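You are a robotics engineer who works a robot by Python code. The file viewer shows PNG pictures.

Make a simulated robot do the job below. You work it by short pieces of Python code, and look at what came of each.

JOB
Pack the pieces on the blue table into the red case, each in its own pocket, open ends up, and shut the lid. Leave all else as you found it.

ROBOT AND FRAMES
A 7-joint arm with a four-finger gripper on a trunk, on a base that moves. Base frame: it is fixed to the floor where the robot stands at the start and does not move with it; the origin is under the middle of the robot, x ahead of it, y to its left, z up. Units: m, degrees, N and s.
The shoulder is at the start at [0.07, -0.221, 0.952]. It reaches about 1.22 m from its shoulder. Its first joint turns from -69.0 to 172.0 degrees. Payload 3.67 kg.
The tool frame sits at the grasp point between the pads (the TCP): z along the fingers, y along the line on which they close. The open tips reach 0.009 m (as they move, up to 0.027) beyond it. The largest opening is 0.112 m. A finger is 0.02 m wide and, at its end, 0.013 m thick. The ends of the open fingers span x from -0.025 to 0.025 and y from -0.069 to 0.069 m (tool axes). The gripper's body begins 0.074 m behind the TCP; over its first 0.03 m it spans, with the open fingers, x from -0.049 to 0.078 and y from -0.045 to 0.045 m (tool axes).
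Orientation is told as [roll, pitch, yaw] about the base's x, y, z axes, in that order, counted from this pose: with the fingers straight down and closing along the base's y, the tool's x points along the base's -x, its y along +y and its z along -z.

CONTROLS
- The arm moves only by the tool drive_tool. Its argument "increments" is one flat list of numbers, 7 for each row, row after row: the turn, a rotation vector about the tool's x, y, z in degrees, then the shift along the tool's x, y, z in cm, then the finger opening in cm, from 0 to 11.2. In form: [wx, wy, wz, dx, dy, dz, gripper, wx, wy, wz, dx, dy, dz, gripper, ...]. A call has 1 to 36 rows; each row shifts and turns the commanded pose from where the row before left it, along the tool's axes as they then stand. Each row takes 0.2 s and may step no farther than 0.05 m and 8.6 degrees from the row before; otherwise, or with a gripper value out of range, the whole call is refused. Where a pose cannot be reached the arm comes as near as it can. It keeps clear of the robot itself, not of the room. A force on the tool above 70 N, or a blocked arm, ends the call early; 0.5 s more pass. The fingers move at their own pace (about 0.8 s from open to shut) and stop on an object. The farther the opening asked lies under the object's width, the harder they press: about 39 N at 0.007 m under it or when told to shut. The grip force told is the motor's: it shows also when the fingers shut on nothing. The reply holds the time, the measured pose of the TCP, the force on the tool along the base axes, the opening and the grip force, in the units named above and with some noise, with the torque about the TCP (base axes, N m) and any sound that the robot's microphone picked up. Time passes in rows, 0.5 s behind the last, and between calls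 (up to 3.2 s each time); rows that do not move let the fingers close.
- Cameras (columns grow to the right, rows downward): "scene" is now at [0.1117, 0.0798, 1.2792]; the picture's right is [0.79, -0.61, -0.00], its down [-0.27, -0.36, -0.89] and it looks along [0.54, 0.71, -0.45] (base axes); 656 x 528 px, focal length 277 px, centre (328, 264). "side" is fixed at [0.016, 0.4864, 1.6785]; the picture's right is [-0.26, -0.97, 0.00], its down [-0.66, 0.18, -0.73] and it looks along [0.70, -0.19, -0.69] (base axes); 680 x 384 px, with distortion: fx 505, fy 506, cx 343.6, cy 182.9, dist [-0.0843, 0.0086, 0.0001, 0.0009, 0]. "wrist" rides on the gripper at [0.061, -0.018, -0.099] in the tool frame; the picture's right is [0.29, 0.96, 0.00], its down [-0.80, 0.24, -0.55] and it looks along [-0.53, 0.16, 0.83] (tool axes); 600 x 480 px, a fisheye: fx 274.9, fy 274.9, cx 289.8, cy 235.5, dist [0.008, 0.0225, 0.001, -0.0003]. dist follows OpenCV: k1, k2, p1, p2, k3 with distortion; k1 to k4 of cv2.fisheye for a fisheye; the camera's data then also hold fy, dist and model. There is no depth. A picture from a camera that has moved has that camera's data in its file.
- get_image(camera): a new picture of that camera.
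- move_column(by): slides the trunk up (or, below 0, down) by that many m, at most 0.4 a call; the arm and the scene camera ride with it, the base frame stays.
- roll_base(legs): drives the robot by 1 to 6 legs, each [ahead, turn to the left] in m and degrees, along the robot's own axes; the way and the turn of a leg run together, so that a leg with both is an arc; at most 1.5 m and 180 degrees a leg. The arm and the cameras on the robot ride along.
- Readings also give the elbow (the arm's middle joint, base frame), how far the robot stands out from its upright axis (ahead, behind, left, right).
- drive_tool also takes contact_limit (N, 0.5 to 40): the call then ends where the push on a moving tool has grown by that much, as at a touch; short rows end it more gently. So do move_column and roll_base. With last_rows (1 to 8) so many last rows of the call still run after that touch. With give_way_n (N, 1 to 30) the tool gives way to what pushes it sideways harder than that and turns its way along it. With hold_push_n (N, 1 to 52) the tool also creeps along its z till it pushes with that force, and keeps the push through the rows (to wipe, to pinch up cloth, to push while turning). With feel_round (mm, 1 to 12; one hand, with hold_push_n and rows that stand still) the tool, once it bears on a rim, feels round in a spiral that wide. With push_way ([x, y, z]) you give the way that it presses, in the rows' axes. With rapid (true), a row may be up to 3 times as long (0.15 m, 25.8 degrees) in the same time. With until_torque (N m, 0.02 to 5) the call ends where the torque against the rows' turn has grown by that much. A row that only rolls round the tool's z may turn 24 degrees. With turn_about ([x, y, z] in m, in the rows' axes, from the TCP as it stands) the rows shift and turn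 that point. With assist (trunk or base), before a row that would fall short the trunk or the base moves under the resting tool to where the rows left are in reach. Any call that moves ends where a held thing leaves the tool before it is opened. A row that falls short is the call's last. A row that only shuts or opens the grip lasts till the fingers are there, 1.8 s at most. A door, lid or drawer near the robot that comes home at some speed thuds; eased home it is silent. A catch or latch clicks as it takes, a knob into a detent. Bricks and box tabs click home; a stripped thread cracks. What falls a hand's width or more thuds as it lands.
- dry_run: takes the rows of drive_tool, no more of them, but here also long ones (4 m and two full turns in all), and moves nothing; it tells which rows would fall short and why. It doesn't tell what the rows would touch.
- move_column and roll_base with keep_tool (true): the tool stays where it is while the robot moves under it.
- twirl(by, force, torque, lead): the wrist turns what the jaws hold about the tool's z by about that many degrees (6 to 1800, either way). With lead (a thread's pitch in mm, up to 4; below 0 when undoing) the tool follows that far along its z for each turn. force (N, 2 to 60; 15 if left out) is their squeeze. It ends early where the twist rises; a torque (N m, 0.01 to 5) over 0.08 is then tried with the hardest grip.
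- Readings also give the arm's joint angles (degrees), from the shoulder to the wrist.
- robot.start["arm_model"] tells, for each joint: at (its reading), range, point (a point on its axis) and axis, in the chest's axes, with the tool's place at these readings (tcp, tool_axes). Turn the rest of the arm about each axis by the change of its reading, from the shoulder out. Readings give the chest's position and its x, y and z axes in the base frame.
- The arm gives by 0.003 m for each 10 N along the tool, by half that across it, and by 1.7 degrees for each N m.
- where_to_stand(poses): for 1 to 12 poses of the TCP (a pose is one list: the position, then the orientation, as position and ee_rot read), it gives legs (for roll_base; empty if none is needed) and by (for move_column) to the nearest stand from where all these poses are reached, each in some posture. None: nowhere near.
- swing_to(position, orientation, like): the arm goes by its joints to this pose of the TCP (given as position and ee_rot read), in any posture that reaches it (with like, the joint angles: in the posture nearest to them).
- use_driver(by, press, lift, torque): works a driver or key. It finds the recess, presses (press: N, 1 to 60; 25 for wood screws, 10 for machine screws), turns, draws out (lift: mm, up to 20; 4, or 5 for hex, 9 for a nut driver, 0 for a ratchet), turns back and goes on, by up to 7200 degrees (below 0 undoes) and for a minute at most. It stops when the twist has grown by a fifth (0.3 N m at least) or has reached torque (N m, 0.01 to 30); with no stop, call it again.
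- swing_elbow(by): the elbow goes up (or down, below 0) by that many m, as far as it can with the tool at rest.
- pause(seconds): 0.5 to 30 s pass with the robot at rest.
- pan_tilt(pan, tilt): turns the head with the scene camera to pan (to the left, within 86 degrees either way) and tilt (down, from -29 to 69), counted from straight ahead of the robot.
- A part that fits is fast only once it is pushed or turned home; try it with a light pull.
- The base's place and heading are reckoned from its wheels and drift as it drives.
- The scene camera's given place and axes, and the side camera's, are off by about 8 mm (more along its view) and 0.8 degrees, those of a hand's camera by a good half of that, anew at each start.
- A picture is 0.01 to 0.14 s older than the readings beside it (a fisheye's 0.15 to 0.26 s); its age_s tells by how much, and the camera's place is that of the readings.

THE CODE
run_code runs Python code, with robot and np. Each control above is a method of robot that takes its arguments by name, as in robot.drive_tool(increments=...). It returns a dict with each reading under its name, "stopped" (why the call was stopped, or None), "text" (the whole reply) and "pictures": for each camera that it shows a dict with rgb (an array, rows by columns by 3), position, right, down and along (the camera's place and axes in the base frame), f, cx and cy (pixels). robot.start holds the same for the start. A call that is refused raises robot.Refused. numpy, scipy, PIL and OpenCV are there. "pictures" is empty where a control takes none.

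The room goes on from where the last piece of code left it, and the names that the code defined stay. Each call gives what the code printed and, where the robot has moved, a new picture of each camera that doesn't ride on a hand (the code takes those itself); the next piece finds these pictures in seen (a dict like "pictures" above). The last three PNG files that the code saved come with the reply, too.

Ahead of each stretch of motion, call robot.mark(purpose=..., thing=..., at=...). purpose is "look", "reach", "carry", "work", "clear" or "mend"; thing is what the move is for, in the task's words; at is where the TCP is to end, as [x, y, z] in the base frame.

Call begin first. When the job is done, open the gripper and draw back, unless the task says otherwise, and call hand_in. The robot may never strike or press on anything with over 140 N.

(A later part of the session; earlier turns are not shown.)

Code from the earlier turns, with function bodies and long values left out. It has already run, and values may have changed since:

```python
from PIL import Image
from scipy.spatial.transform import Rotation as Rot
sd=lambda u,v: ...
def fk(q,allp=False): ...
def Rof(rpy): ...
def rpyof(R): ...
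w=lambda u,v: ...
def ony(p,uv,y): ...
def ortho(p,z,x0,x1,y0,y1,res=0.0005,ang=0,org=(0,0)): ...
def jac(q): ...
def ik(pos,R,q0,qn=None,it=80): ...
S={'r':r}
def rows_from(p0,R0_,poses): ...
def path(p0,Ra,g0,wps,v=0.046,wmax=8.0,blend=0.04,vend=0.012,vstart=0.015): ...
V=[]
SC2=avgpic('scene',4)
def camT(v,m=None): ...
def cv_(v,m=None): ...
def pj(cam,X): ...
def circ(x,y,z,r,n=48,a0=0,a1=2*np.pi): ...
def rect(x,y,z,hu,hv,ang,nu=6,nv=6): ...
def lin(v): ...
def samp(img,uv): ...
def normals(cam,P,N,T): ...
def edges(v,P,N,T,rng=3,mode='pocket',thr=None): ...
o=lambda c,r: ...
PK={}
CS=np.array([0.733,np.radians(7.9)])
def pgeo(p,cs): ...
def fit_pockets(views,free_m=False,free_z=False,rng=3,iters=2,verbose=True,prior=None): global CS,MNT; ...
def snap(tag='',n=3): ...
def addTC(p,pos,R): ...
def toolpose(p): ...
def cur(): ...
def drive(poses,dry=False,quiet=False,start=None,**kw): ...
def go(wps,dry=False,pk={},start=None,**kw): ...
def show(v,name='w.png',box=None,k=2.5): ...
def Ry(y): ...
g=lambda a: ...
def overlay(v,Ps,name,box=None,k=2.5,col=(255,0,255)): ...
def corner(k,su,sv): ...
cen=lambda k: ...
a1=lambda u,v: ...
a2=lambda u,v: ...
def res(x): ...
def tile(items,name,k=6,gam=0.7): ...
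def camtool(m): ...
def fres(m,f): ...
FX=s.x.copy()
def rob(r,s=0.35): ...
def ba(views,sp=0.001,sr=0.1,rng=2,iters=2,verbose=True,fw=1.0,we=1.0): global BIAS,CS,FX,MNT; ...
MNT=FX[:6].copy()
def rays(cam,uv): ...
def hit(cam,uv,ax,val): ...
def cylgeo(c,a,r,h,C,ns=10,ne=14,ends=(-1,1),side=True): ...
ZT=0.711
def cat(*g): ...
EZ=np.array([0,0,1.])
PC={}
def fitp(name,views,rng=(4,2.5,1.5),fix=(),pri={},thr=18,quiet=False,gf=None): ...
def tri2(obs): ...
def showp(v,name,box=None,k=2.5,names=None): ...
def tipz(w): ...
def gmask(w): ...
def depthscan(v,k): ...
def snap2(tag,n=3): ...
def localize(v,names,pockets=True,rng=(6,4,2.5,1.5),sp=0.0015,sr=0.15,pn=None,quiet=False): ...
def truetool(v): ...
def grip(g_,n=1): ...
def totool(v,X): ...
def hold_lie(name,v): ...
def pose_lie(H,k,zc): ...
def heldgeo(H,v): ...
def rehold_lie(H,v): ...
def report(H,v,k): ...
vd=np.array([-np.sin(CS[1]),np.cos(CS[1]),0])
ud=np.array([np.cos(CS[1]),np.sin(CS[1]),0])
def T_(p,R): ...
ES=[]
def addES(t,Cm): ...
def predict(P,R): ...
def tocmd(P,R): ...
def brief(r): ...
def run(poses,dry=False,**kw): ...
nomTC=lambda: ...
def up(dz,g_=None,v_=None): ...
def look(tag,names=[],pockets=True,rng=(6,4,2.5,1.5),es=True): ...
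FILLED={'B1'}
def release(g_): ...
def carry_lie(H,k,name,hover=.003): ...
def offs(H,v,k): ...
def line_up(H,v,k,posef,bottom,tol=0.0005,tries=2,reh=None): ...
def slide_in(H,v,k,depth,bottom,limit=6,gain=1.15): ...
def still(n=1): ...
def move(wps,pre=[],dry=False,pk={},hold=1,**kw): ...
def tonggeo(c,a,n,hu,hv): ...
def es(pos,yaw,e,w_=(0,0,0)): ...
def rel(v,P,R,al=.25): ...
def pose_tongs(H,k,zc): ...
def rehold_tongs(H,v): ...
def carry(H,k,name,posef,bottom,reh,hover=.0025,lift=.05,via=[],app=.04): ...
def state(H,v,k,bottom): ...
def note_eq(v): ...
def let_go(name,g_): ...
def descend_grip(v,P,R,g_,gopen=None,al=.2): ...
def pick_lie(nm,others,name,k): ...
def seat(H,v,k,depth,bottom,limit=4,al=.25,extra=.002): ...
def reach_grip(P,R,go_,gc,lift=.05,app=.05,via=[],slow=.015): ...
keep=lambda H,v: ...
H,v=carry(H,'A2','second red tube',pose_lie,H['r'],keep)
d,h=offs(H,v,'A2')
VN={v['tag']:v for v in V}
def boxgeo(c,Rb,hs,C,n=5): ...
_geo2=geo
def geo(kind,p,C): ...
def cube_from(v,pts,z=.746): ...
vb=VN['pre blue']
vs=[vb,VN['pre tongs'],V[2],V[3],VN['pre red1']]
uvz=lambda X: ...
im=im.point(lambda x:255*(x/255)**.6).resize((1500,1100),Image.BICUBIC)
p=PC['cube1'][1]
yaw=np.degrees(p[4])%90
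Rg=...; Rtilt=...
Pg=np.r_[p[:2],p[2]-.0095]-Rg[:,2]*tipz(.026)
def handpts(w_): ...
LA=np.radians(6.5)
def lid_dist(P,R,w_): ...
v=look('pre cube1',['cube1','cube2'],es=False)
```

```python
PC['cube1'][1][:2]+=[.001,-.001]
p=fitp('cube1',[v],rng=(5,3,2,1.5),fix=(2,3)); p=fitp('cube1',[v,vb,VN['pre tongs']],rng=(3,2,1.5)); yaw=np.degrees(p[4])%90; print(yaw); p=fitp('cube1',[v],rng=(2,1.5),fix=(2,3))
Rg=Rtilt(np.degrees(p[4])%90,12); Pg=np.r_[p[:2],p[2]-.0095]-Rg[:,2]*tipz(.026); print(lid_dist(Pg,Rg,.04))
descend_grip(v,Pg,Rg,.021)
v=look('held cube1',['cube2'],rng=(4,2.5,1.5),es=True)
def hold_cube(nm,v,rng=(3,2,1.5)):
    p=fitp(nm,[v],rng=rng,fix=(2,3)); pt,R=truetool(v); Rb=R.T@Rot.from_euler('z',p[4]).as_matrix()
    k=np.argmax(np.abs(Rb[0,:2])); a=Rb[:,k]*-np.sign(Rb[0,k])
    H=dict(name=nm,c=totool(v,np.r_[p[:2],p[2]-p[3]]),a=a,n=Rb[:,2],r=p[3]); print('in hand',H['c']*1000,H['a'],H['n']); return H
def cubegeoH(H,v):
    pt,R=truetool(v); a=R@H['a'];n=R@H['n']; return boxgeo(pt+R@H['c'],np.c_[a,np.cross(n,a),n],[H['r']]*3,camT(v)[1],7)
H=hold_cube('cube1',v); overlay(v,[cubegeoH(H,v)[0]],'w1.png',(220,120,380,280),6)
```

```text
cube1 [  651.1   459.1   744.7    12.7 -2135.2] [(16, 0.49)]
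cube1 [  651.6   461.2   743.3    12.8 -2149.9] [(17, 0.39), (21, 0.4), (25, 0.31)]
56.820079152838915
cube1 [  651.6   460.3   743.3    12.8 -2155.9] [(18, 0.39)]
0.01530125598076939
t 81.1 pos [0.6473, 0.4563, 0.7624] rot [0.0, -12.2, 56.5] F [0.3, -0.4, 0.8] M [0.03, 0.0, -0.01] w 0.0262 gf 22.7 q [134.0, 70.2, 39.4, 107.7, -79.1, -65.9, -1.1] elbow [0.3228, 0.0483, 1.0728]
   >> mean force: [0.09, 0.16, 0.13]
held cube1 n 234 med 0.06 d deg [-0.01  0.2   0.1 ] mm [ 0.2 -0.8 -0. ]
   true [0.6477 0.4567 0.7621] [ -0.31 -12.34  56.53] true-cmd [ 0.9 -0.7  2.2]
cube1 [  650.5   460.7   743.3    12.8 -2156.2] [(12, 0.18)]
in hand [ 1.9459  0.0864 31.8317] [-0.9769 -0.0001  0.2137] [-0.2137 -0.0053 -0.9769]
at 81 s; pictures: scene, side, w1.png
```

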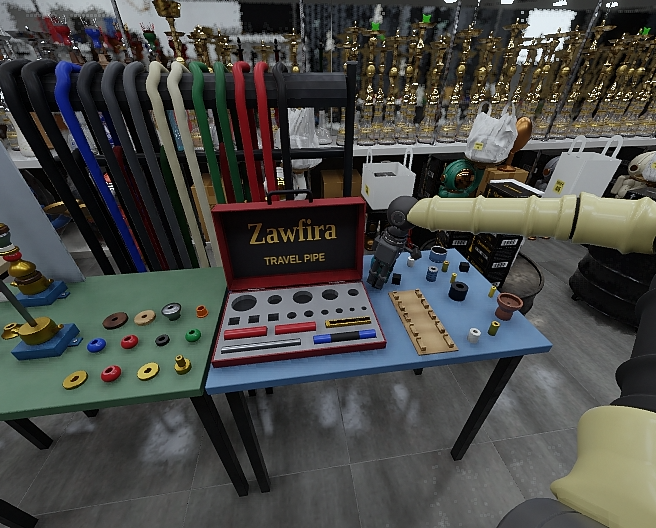

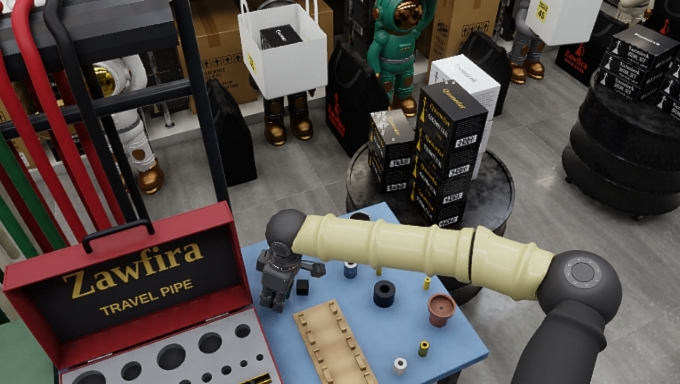

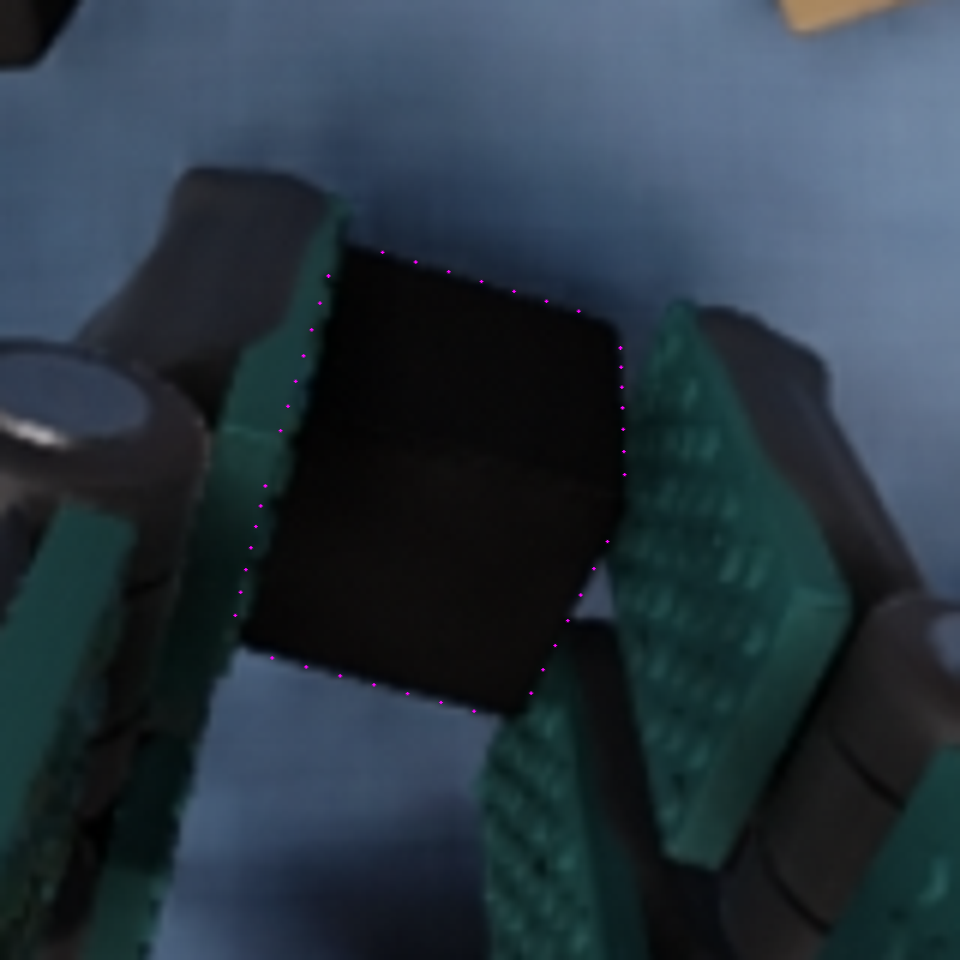

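```python
def seenby(v,P): 
    uv=pj(camT(v),P); return (np.hypot(uv[:,0]-289.8,uv[:,1]-235.5)<315)&(uv[:,1]>4)&(uv[:,1]<420)
def bigba(obs,rng=1.5,iters=3,sp=.0009,sr=.15,link=(),free_m=True,free_pk=True,verbose=True):
    """obs: list of (view,[piece names],[pocket names]); link: pieces whose foot is on the table"""
    global MNT,CS,FX,ZT
    names=sorted({n for o_ in obs for n in o_[1]}); keys=list(PK); off={}; n=6+9+2+1
    for k in keys: off[k]=n; n+=len(PK[k])
    for k in names: off[k]=n; n+=len(PC[k][1])
    vo=n; n+=6*len(obs); h=1e-6
    for it in range(iters):
        A=np.zeros((n,n)); b=np.zeros(n); stats=[]
        for j,(v,pn,kn) in enumerate(obs):
            cam=camT(v); blocks=[]
            for k in kn:
                P,N,T=pgeo(PK[k],CS); e,nn,ok=edges(v,P,N,T,rng)[:3]
                if ok.sum()<5: continue
                D=[(off[k]+i,(pgeo(PK[k]+h*np.eye(len(PK[k]))[i],CS)[0]-P)[ok]/h) for i in range(len(PK[k]))]+[(15+i,(pgeo(PK[k],CS+h*np.eye(2)[i])[0]-P)[ok]/h) for i in range(2)]
                blocks.append((P[ok],e[ok],nn[ok],D,.35))
            for k in pn:
                kind,p=PC[k]; P,N,T=geo(kind,p,cam[1]); e,nn,ok=edges(v,P,N,T,rng,'e',18)[:3]
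                if ok.sum()<5: continue
                D=[(off[k]+i,(geo(kind,p+h*np.eye(len(p))[i],cam[1])[0]-P)[ok]/h) for i in range(len(p))]; blocks.append((P[ok],e[ok],nn[ok],D,.5))
            rs=[]
            for P,e,nn,D,sg in blocks:
                f=lambda c,X:((pj(c,X)-e)*nn).sum(1); r_=f(cam,P); JX=np.array([(f(cam,P+h*np.eye(3)[i])-r_)/h for i in range(3)]).T
                J=np.zeros((len(P),n))
                for i,dX in D: J[:,i]=(JX*dX).sum(1)
                for i in range(6):
                    J[:,i]=(f(camT(v,MNT+h*np.eye(6)[i]),P)-r_)/h
                    v['d'][i]+=h; J[:,vo+6*j+i]=(f(camT(v),P)-r_)/h; v['d'][i]-=h
                w_=1/sg**2/(1+(r_/.4)**2); A+=J.T@(J*w_[:,None]); b-=J.T@(r_*w_); rs.append(r_)
            stats.append(np.concatenate(rs) if rs else np.zeros(1))
            tp,tR=toolpose(v); d0=np.r_[-.5*Rot.from_matrix(v['Rt']@tR.T).as_rotvec(),.5*((v['tcp']+v['Rt']@nomTC()[0])-v['position'])]
            w_=1/np.r_[[np.radians(sr)]*3,[sp]*3]**2; i=np.arange(6)+vo+6*j; A[i,i]+=w_; b[i]-=w_*(v['d']-d0)
        x=np.r_[MNT,FX[6:]]; r_=fres(x[:6],x[6:]); J=np.array([(fres((x+h*np.eye(15)[i])[:6],(x+h*np.eye(15)[i])[6:])-r_)/h for i in range(15)]).T
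        A[:15,:15]+=J.T@J/.36; b[:15]-=J.T@r_/.36
        for k in names:
            kind,p=PC[k]
            if k in link:
                gvec=np.zeros(n); gvec[17]=-1
                if kind=='stand': gvec[off[k]+4]=1; r_=p[4]-ZT
                elif kind=='cube': gvec[off[k]+2]=1; gvec[off[k]+3]=-1; r_=p[2]-p[3]-.013-ZT
                A+=np.outer(gvec,gvec)/.0003**2; b-=gvec*r_/.0003**2
        dg=np.full(n,1/.02**2)
        if not free_m: dg[:15]=1e14
        if not free_pk: dg[15:17]=1e14; dg[18:off[keys[-1]]+len(PK[keys[-1]])]=1e14
        dx=np.linalg.solve(A+np.diag(dg),b)
        MNT=MNT+dx[:6]; FX=np.r_[MNT,FX[6:]+dx[6:15]]; CS=CS+dx[15:17]; ZT+=dx[17]
        for k in keys: PK[k]=PK[k]+dx[off[k]:off[k]+len(PK[k])]
        for k in names: PC[k]=(PC[k][0],PC[k][1]+dx[off[k]:off[k]+len(PC[k][1])])
        for j,o_ in enumerate(obs): o_[0]['d']=o_[0]['d']+dx[vo+6*j:vo+6*j+6]
    if verbose:
        for (v,_,_),r_ in zip(obs,stats): print('%-14s n=%d med=%.2f'%(v['tag'],len(r_),np.median(np.abs(r_))),np.round(np.degrees(v['d'][:3]),2),np.round(v['d'][3:]*1000,1))
    for k in names: print(k,np.round(PC[k][1]*1000,1))
    print('MNT',np.degrees(MNT[:3]),MNT[3:]*1000,'cam',camtool(MNT)[1],'foam',CS[0],np.degrees(CS[1]),'ZT',ZT,'step',np.abs(dx).max())
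VN={v['tag']:v for v in V}; ZT=.720
X=tri2([(VN['pre tongs'],w(1270,215)),(VN['pre red1'],w(1079,121)),(vb,w(1371,317)),(V[2],w(1361,350))]); PC['white2']=('stand',np.r_[X,.012,ZT]); print(X)
fitp('white2',[VN['pre tongs'],VN['pre red1'],vb,V[2]],rng=(4,2.5,1.5))
PC['ys1'][1][:]=[.666,.2195,.755,.006,.72]; fitp('ys1',V[:2],rng=(1.5,1.2),pri={3:(.0063,.0002),4:(.72,.0005)})
allk=list(PK); rnd=[k for k in PK if k[0] in 'Psc']
obs=[(V[0],['diff','yb1','red1','blue'],allk),(V[1],['cube2','white1','diff','yb1','red1','blue'],allk),(V[2],['cube2','white1','white2','red1','red2','blue'],allk),(V[3],['cube2','red1','red2','blue'],allk),
 (vb,['cube1','cube2','white2','red1','red2','blue'],rnd),(VN['pre tongs'],['cube1','cube2','white2','red1','red2'],rnd+['A3']),(VN['held tongs'],['cube1','cube2','white2','red1','red2'],rnd),(VN['pre red1'],['cube1','cube2','white2','red1','red2'],rnd),
 (VN['pre cube1'],['cube1','cube2'],rnd),(VN['held cube1'],['cube2'],rnd),(VN['over B1'],[],rnd+['A1','A2']),(VN['over B2'],[],rnd+['A3']),(VN['over A3'],[],rnd+['A2']),(VN['over A1'],[],rnd+['A2']),(VN['over A2'],[],rnd),(VN['in A2'],[],rnd)]
PC['cube1'][1][:3]=[.651,.459,.745]; PC['red1'][1][:2]=[.4623,.3585]; PC['red2'][1][:2]=[.418,.3519]; PC['blue'][1][:2]=[.5515,.3712]
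bigba(obs,rng=3,iters=2,link=('cube1','cube2','white1','white2','diff','yb1'),verbose=False)
bigba(obs,rng=1.5,iters=4,link=('cube1','cube2','white1','white2','diff','yb1'))
for k in PK: print(k,np.round(PK[k][2:]*2000,1),uvz(np.r_[PK[k][:2],0])[:2],end='; ')
```

```text
[0.4351 0.2522 0.7485]
white2 [435.2 252.4 748.3  11.9 720.4] [(48, 0.32), (48, 0.2), (48, 0.35), (48, 0.51)]
ys1 [667.1 217.7 752.    6.3 720.2] [(48, 0.2), (48, 0.14)]
blue [551.4 371.7 740.5  10.3  74.5 145.4]
cube1 [  651.4   459.4   744.1    12.6 -2249.6]
cube2 [ 669.1  396.1  744.1   12.5 2856.1]
diff [685.9 280.8 760.3  14.6 718.7]
red1 [462.2 358.7 742.9  12.1  49.5 145.4]
red2 [417.4 352.1 742.6  12.1  49.4 151.8]
white1 [767.  327.5 746.9  12.  718.8]
white2 [434.8 252.4 746.7  12.  718.7]
yb1 [732.1 222.3 754.1   8.2 718.7]
MNT [0.3154 0.1642 0.64  ] [ 1.0277 -3.7562  3.7969] cam [ 0.0619 -0.0179 -0.0941] foam 0.7423101215116029 8.340814222099487 ZT 0.7186392970838239 step 0.055134749318135653
stand          n=784 med=0.08 [ 0.05 -0.12  0.03] [-0.1 -1.   0.5]
way1           n=471 med=0.09 [-0.04 -0.01 -0.16] [ 0.2  0.2 -0.9]
pre steel rest n=320 med=0.11 [-0.    0.04 -0.04] [-0.1  1.2 -1.2]
at steel       n=126 med=0.20 [-0.07  0.03 -0.11] [-1.5  0.5 -0.1]
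pre blue       n=234 med=0.12 [-0.08  0.01  0.05] [-0.  -0.9 -1.5]
pre tongs      n=160 med=0.16 [-0.04 -0.01 -0.06] [-1.3  0.2  0.7]
held tongs     n=152 med=0.17 [-0.01  0.1  -0.05] [-0.8 -1.  -0.5]
pre red1       n=211 med=0.12 [-0.03 -0.04  0.01] [0.  0.1 2.4]
pre cube1      n=244 med=0.09 [-0.22 -0.05 -0.01] [-0.  -0.9 -0.4]
held cube1     n=233 med=0.05 [ 0.06 -0.06  0.08] [ 0.6 -0.4 -0.8]
over B1        n=176 med=0.06 [ 0.13 -0.05  0.05] [-0.5  0.6  0.4]
over B2        n=315 med=0.06 [-0.03 -0.01 -0.04] [ 0.9 -0.7 -1.2]
over A3        n=181 med=0.06 [ 0.1  -0.03 -0.07] [-1.8 -0.3 -0.3]
over A1        n=107 med=0.06 [0.07 0.04 0.09] [ 1.3  0.5 -0.2]
over A2        n=153 med=0.07 [0.04 0.02 0.03] [-0.2 -0.8  0.3]
in A2          n=147 med=0.06 [ 0.   -0.07 -0.05] [ 0.4 -0.9 -0.9]
blue [551.4 371.6 740.4  10.3  74.5 145.5]
cube1 [  651.4   459.3   744.     12.6 -2273.7]
cube2 [ 669.1  396.1  744.    12.5 2857.1]
diff [685.9 280.7 760.3  14.7 718.6]
red1 [462.2 358.6 742.9  12.1  49.5 145.1]
red2 [417.3 352.1 742.4  12.1  49.5 152.7]
white1 [766.9 327.6 746.9  12.  718.7]
white2 [434.7 252.4 746.6  12.  718.6]
yb1 [732.2 222.  754.3   8.4 718.6]
MNT [0.3196 0.1666 0.6372] [ 1.0323 -3.7667  3.8328] cam [ 0.0619 -0.0179 -0.0941] foam 0.7422649765292436 8.334198584600836 ZT 0.7185712902541304 step 0.0006722272927169807
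P1 [69.5] [ 67.8 325. ]; P2 [40.7] [ 69.9 241. ]; P3 [57.6] [ 69.9 162.1]; P4 [48.6] [69.9 83.1]; P5 [32.7] [70.  15.1]; s1 [25.8] [ -0.1 194.9]; s2 [25.8] [ -0.1 150. ]; s3 [20.2] [ -0. 107.]; s4 [20.2] [-0. 68.]; s5 [15.] [-0. 33.]; s6 [15.] [0. 0.]; c1 [27.8 27.9] [ -0.2 342.9]; c2 [27.9 27.9] [ -0.1 292.9]; c3 [27.9 27.9] [ -0.1 242.9]; A1 [ 26.9 102.1] [-49.2 307. ]; A2 [ 26.9 101.7] [-49.1 187. ]; A3 [ 18.9 117.8] [-49.   52.9]; B1 [ 17.9 181.9] [-93.2 267.1]; B2 [ 22.8 151.8] [-93.1  70.1];
at 81 s; pictures: none, as the robot has not moved
```

```python
for e in ES: e[2][2]-=.0008
v=VN['held cube1']; ES.pop(); addES(truetool(v),S['C']); print(ES[-1][2]*1000)
PC['cube1'][1][4]=np.radians(56.5); PC['cube1'][1][2:4]=[.7441,.01255]
H=hold_cube('cube1',v); H['c'][1]=np.clip(H['c'][1],-.0006,0.0); a=H['a'].copy(); a[1]=.002*-a[0]*-1; H['a']=a/np.linalg.norm(a)
pose_box=pose_tongs
def rehold_cube(H,v):
    pt,R=truetool(v)
    def gf(p,C): return cubegeoH(dict(H,c=H['c']+p[0]*H['a']+p[1]*np.cross(H['n'],H['a'])),v)
    PC['_h']=('x',np.zeros(2)); p=fitp('_h',[v],rng=(1.2,1.2),gf=gf,pri={1:(0,.0003)}); del PC['_h']
    return H if abs(p[0])<.0006 else dict(H,c=H['c']+p[0]*H['a'])
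P,R=pose_box(H,'c1',CS[0]+.0155); print(P,rpyof(R))
H,v=carry(H,'c1','first charcoal cube',pose_box,.013,rehold_cube,lift=.045,via=[([.575,.475,.825],Rtilt(66,12),S['g'])]); print('predicted eq',predict(*truetool(v))[0]*1000)
overlay(v,[pgeo(PK[k],CS)[0] for k in PK]+[cubegeoH(H,v)[0]],'w1.png',(220,120,380,280),6); show(v,'w2.png',k=2)
```

```text
[ 0.9653 -0.3379  1.203 ]
cube1 [653.8 457.  744.1  12.6 985.5] [(10, 0.36)]
in hand [ 2.9295 -5.0207 29.6047] [-0.9776 -0.0003  0.2103] [-0.2103 -0.0021 -0.9776]
[0.4724 0.85   0.7873] [ -0.1257 -12.1372  98.4536]
t 85.1 pos [0.4717, 0.8493, 0.7883] rot [0.1, -12.4, 98.5] F [-1.1, -0.7, -0.1] M [-0.02, 0.01, -0.01] w 0.0262 gf 22.1 q [121.1, 33.1, 56.5, 109.1, -66.8, -56.4, -10.0] elbow [0.4418, 0.3514, 1.1672]
over c1 n 61 med 0.11 d deg [0.05 0.01 0.03] mm [ 0.1 -2.   0.9]
   true [0.4711 0.8493 0.7886] [  0.11 -12.27  98.56] true-cmd [ 3.6 -1.4  1. ]
_h [-0.3  0.3] [(10, 0.07)]
held vs c1 : du -1.55 dv -0.43 mm, middle over foam 16.8 mm axis [-0.0023  1.      0.0023]
predicted eq [ 4.9289 -0.6876 -0.2914]
at 85 s; pictures: scene, side, w1.png, w2.png
```

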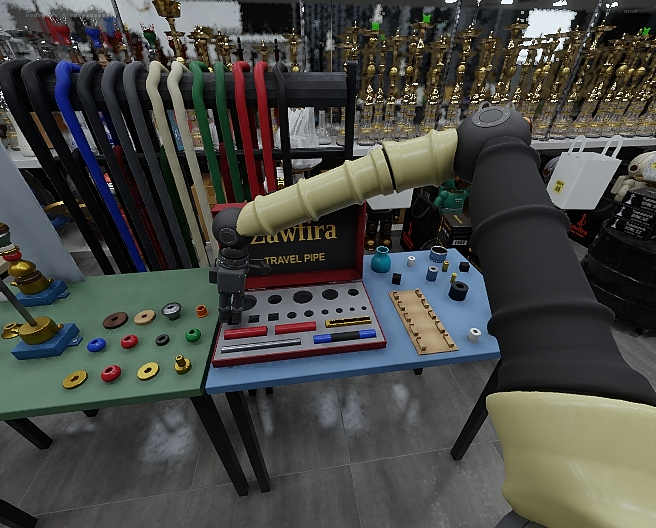

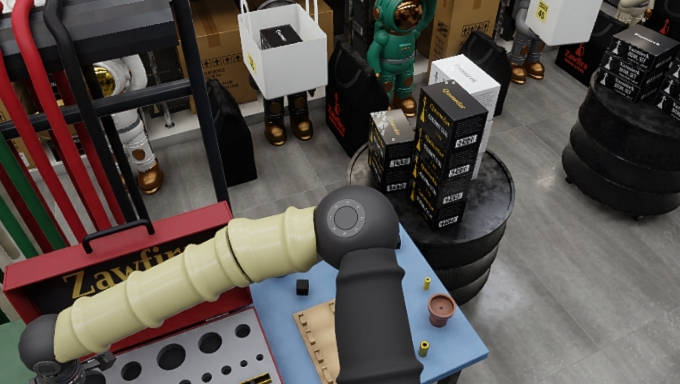

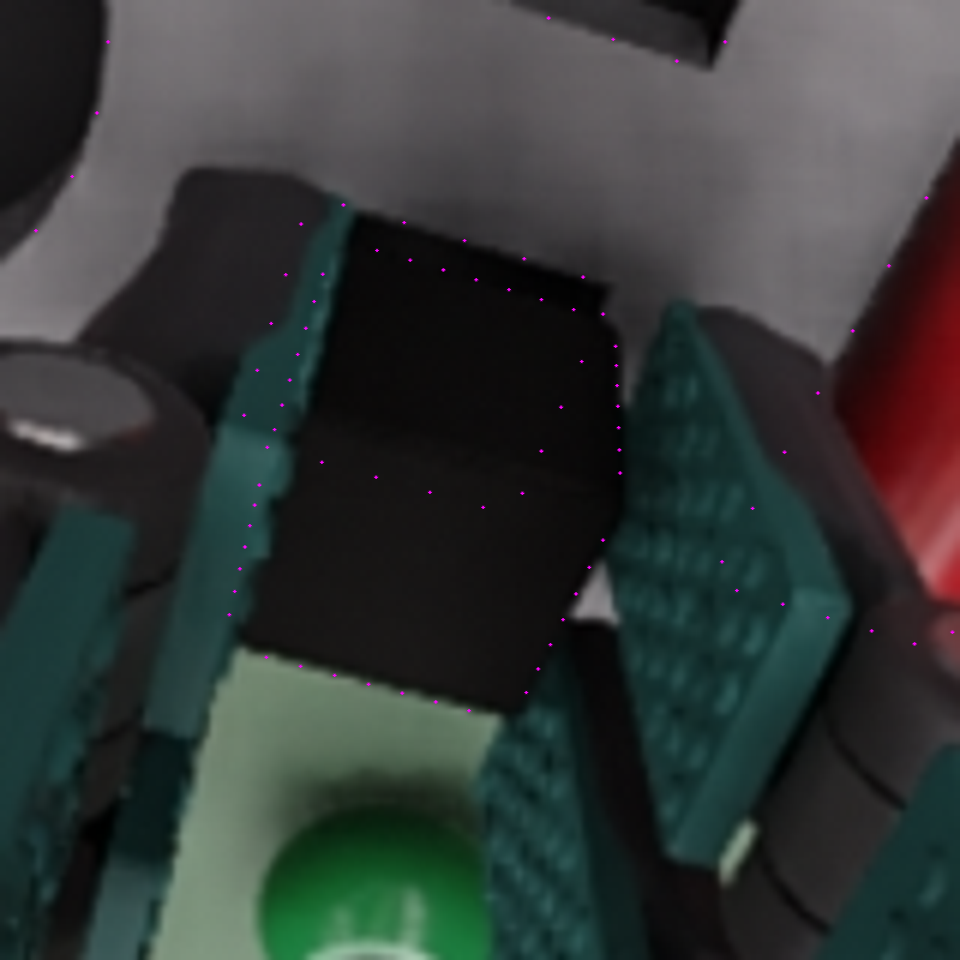

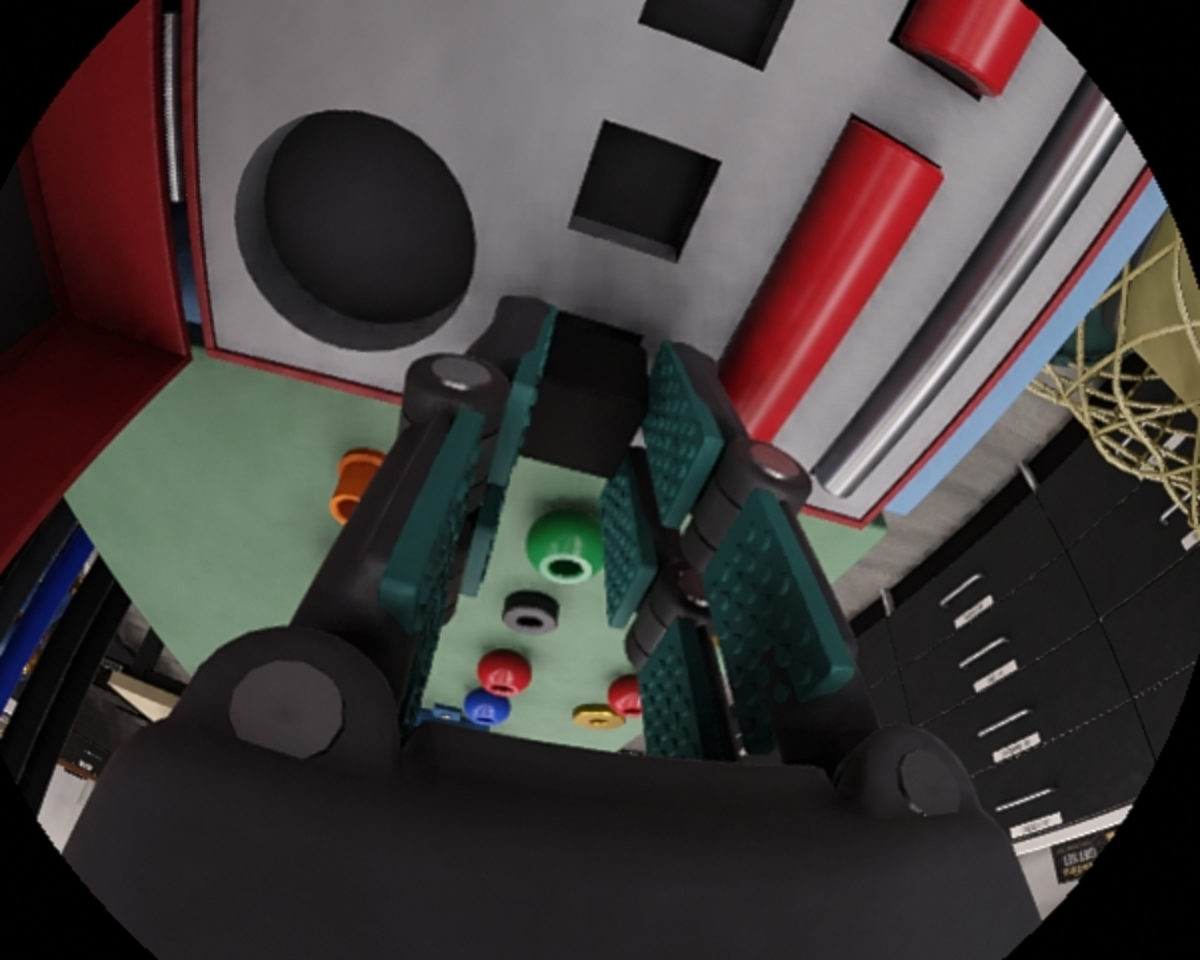

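```python
H['c'][1]=-.0003; H['c'][0]+=.0003; report(H,v,'c1')
v=seat(H,v,'c1',.010,.013,limit=4,al=.45); state(H,v,'c1',.013); show(v,'w1.png',(200,100,400,300),4)
```

```text
held vs c1 : du -1.85 dv -0.73 mm, middle over foam 16.7 mm axis [-0.0023  1.      0.0023]
   correction [ 0.99  0.6  -0.  ]
t 86.5 pos [0.4707, 0.8505, 0.7851] rot [0.1, -12.4, 98.5] F [-0.2, 0.0, 0.7] M [-0.01, 0.0, 0.02] w 0.0262 gf 22.9 q [120.9, 33.0, 56.2, 109.0, -66.9, -56.1, -10.1] elbow [0.4391, 0.3527, 1.1695]
   >> stopped in row 4: the force on the tool changed by as much as was asked; the commanded pose now lies on the row's line, as far along as the tool got
in c1 n 58 med 0.09 d deg [ 0.04 -0.01  0.04] mm [-0.5 -1.2  0.5]
   true [0.4723 0.8503 0.7846] [  0.1  -12.26  98.55] true-cmd [ 3.9 -1.  -0.3]
held vs c1 : du -0.46 dv 0.06 mm, middle over foam 12.8 mm axis [-0.0022  1.      0.0022]
   depth in pocket 0.2 mm, tips over foam 15.1 mm
at 86 s; pictures: scene, side, w1.png
```

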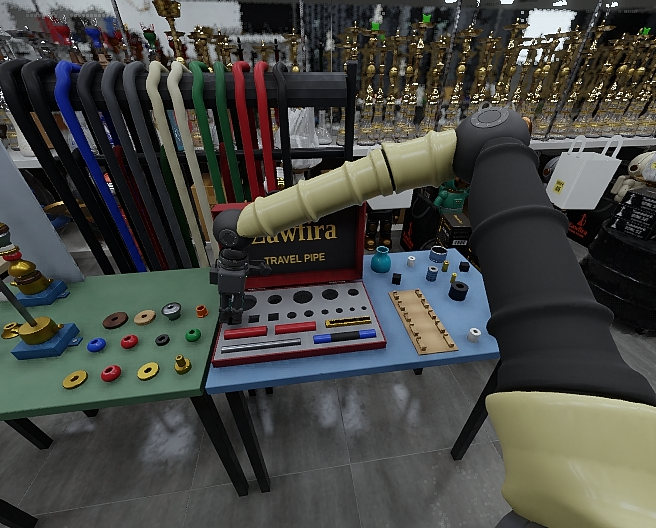

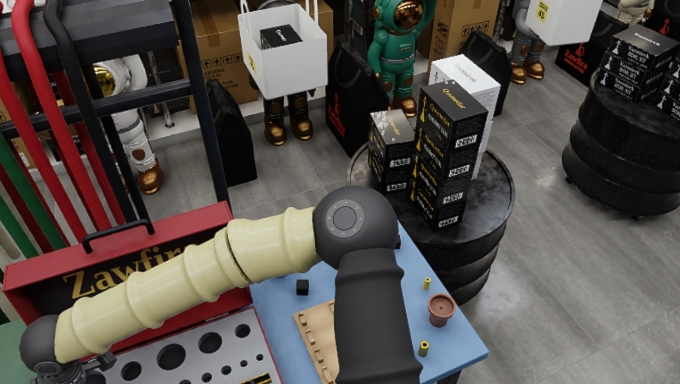

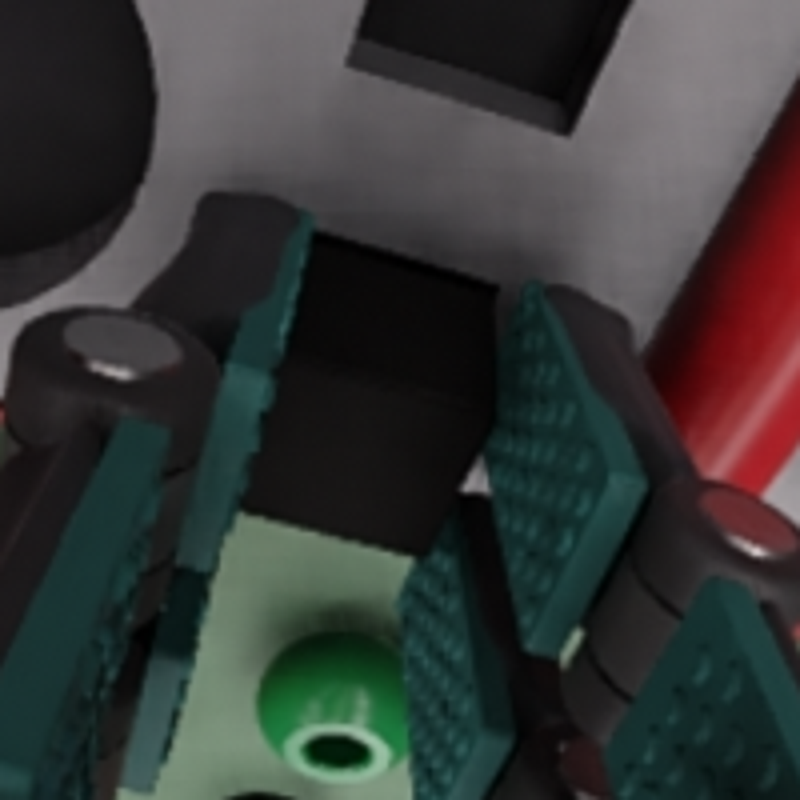

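```python
overlay(v,[pgeo(PK['c1'],CS)[0],cubegeoH(H,v)[0]],'w2.png',(265,145,345,215),12)
H['c'][1]=0.0001
v=slide_in(H,v,'c1',.010,.013,limit=5,gain=1.1); state(H,v,'c1',.013); show(v,'w1.png',(200,100,400,300),4)
```

```text
t 88.5 pos [0.4727, 0.8494, 0.7754] rot [0.0, -12.4, 98.5] F [1.4, 0.7, 2.2] M [0.0, -0.04, 0.02] w 0.0262 gf 22.6 q [120.6, 32.8, 55.6, 109.1, -67.5, -55.2, -10.0] elbow [0.4445, 0.3569, 1.1652]
in c1 n 54 med 0.10 d deg [ 0.07 -0.07  0.09] mm [ 0.7 -0.5  0.6]
   true [0.4734 0.8505 0.7757] [ -0.01 -12.23  98.59] true-cmd [ 4.  -0.8  2. ]
held vs c1 : du 0.27 dv 0.12 mm, middle over foam 3.8 mm axis [-0.0024  1.      0.0017]
   depth in pocket 9.2 mm, tips over foam 6.1 mm
at 89 s; pictures: scene, side, w2.png, w1.png
```

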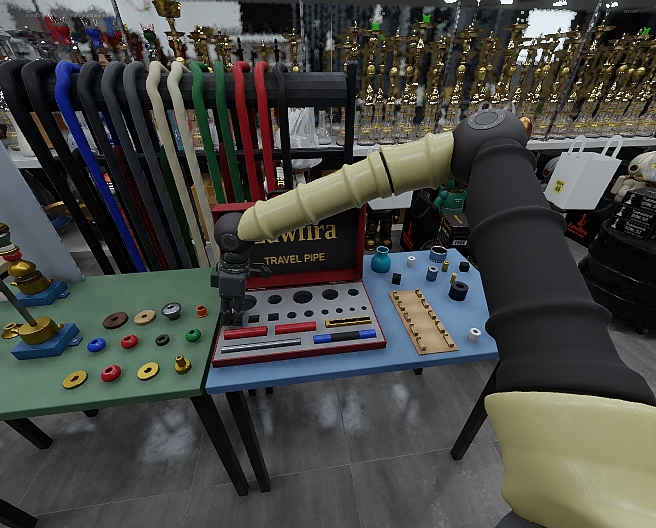

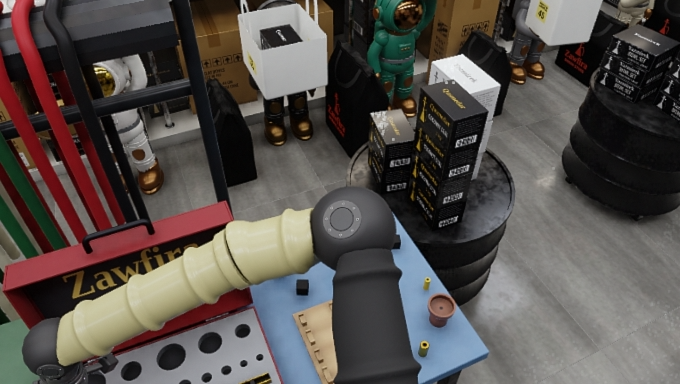

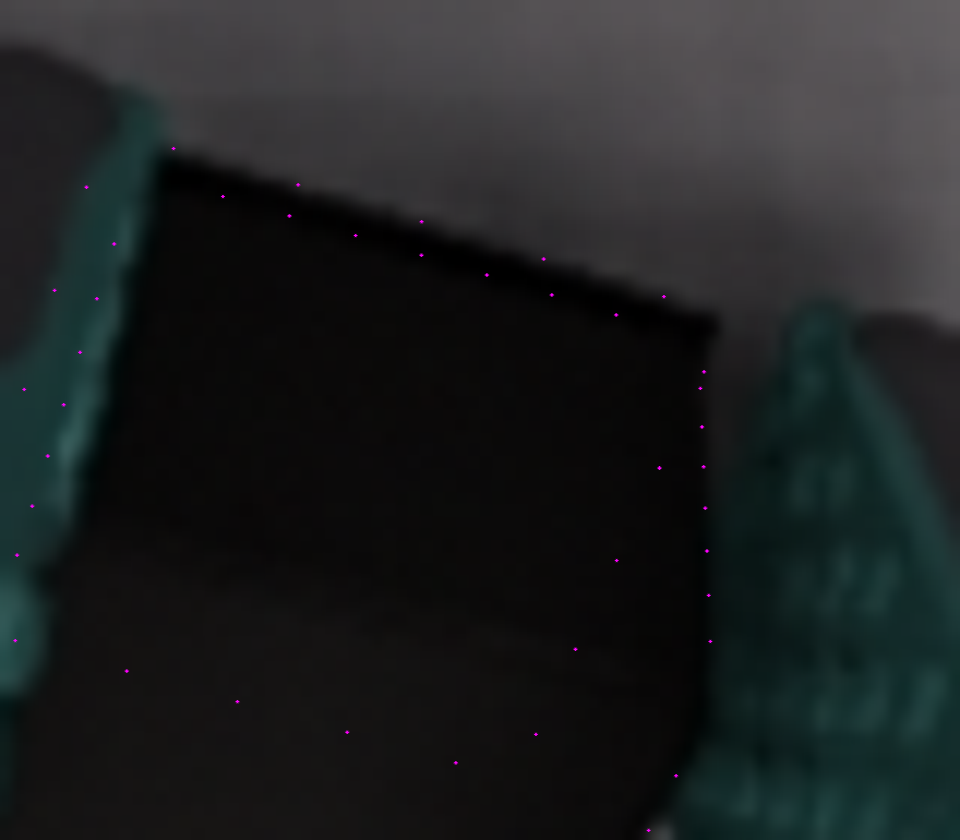

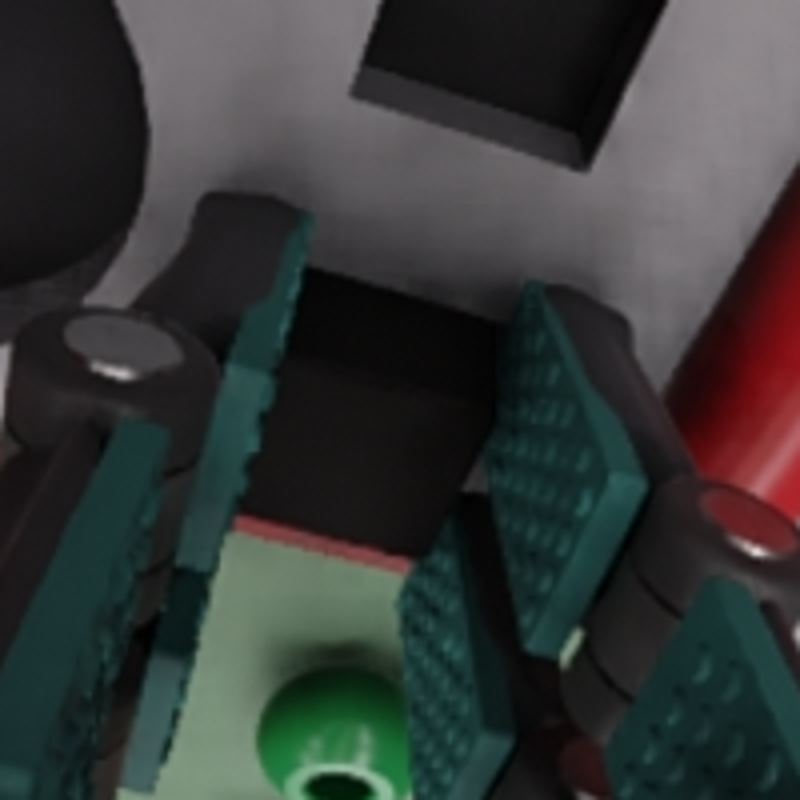

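```python
note_eq(v); FILLED.add('c1'); VN={v['tag']:v for v in V}
_geo3=geo
def geo(kind,p,C):
    if kind=='foam': return rect(p[0],p[1],p[2],p[3],p[4],p[5],36,56)
    return _geo3(kind,p,C)
X=hit(camT(V[0]),[w(631,83),w(1166,401),w(977,643),w(491,436)],2,CS[0]); print([uvz(x) for x in X])
c=X.mean(0); PC['foam']=('foam',np.r_[c[:2],CS[0],.1165,.196,CS[1]])
cv=[V[0],V[1],VN['over B1'],VN['over B2'],VN['over A3'],VN['over A1'],VN['over A2'],VN['held cube1']]
fitp('foam',cv[:2],rng=(3,2,1.2),fix=(2,)); fitp('foam',cv,rng=(2,1.2,1.2),fix=(2,)); print(uvz(PC['foam'][1]))
for nm,k,r_,h_,z_,vs_ in [('Lred1','A1',.0121,.0495,.0025,['over A2','in A2','over c1','in c1']),('Lred2','A2',.0121,.0495,.0025,['held cube1','over c1']),('Lblue','B2',.0103,.0745,.0025,['over A3','in A3','in A2','held cube1'])]:
    PC[nm]=('lie',np.r_[PK[k][:2],CS[0]+z_,r_,h_,CS[1]]); fitp(nm,[VN[t] for t in vs_],rng=(3,2,1.5),fix=(3,4),pri={2:(CS[0]+z_,.001)}); print(uvz(PC[nm][1])-uvz(np.r_[PK[k][:2],CS[0]]))
overlay(VN['over A2'],[geo(*PC[n_],camT(VN['over A2'])[1])[0] for n_ in('foam','Lred1','Lblue')],'w2.png',k=2)
LM=['foam']
p=PC['cube2'][1]; Rg=Ry(np.degrees(p[4])%90); Pg=np.r_[p[:2],.7446-.011+tipz(.026)]; print(lid_dist(Pg,Rg,.042),rpyof(Rg))
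let_go('first charcoal cube',.035)
robot.mark(purpose='reach',thing='second charcoal cube',at=list(Pg))
reach_grip(Pg,Rg,.042,.021,lift=.045,via=[([.565,.49,.825],Ry(80),.042)])
v=look('held cube2',['white1','foam','cube1'][:2],rng=(4,2.5,1.5))
def hold_cube(nm,v):
    pt,R=truetool(v); n=EZ@R; a=np.array([-1,-.002,0.]); a-=n*(a@n); a/=np.linalg.norm(a)
    c=totool(v,np.r_[PC[nm][1][:2],ZT+.013]); c[1]=-.0001; H=dict(name=nm,c=c,a=a,n=n,r=.01255)
    def gf(p,C): return cubegeoH(dict(H,c=H['c']+p[0]*H['a']+p[1]*np.cross(H['n'],H['a'])),v)
    PC['_h']=('x',np.zeros(2)); p=fitp('_h',[v],rng=(5,3,1.5),gf=gf,pri={1:(0,.0001)}); del PC['_h']
    H['c']=H['c']+p[0]*H['a']; print('in hand',H['c']*1000); return H
H=hold_cube('cube2',v); overlay(v,[cubegeoH(H,v)[0]],'w1.png',(220,120,380,280),6); show(v,'w3.png',k=2)
```

```text
[array([-117.8,  -19.4,  742.3]), array([-117.3,  370. ,  742.3]), array([112.9, 365.9, 742.3]), array([113.9, -18.8, 742.3])]
foam [495.  687.1 742.3 116.1 195.9 145.2] [(170, 0.07), (140, 0.07)]
foam [495.  687.  742.3 116.1 196.  145.8] [(170, 0.07), (140, 0.08), (50, 0.07), (68, 0.08), (81, 0.1), (54, 0.09), (60, 0.08), (40, 0.18)]
[ -2.1 175.  742.3]
Lred1 [428.8 810.3 743.3  12.1  49.5 143.7] [(16, 0.17), (15, 0.12), (21, 0.09), (20, 0.03)]
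[-0.5 -0.4  1. ]
Lred2 [445.6 691.7 745.   12.1  49.5 147. ] [(41, 0.15), (8, 0.21)]
[-1.2 -0.2  2.7]
Lblue [422.5 570.3 749.1  10.3  74.5 143.9] [(15, 0.3), (16, 0.39), (25, 0.45), (23, 0.2)]
[ 2.4 -0.1  6.8]
0.05664111154368852 [ 0.      0.     73.7003]
t 89.1 pos [0.4729, 0.8491, 0.7754] rot [0.0, -12.2, 98.7] F [0.6, 0.3, 3.6] M [-0.07, -0.01, 0.01] w 0.0343 gf 0.0 q [120.6, 32.8, 55.6, 109.0, -67.5, -55.3, -10.0] elbow [0.4445, 0.3569, 1.1652]
   >> mean force: [1.1, 0.25, 2.75]
t 93.9 pos [0.6687, 0.3946, 0.7605] rot [0.0, 0.1, 73.5] F [0.0, 0.6, 1.2] M [-0.01, 0.03, 0.0] w 0.0258 gf 23.1 q [133.8, 67.7, 37.6, 100.2, -76.6, -77.1, -24.5] elbow [0.3339, 0.0655, 1.0789]
   >> mean force: [-0.03, -0.19, 0.3]
held cube2 n 94 med 0.16 d deg [0.14 0.26 0.44] mm [ 1.1  1.2 -0.4]
   true [0.671  0.3965 0.7592] [-0.28  0.14 73.13] true-cmd [ 3.1 -0.5 -1. ]
_h [ 1. -0.] [(15, 0.55)]
in hand [-0.2218 -0.1021 27.5797]
at 94 s; pictures: scene, side, w2.png, w1.png, w3.png
```

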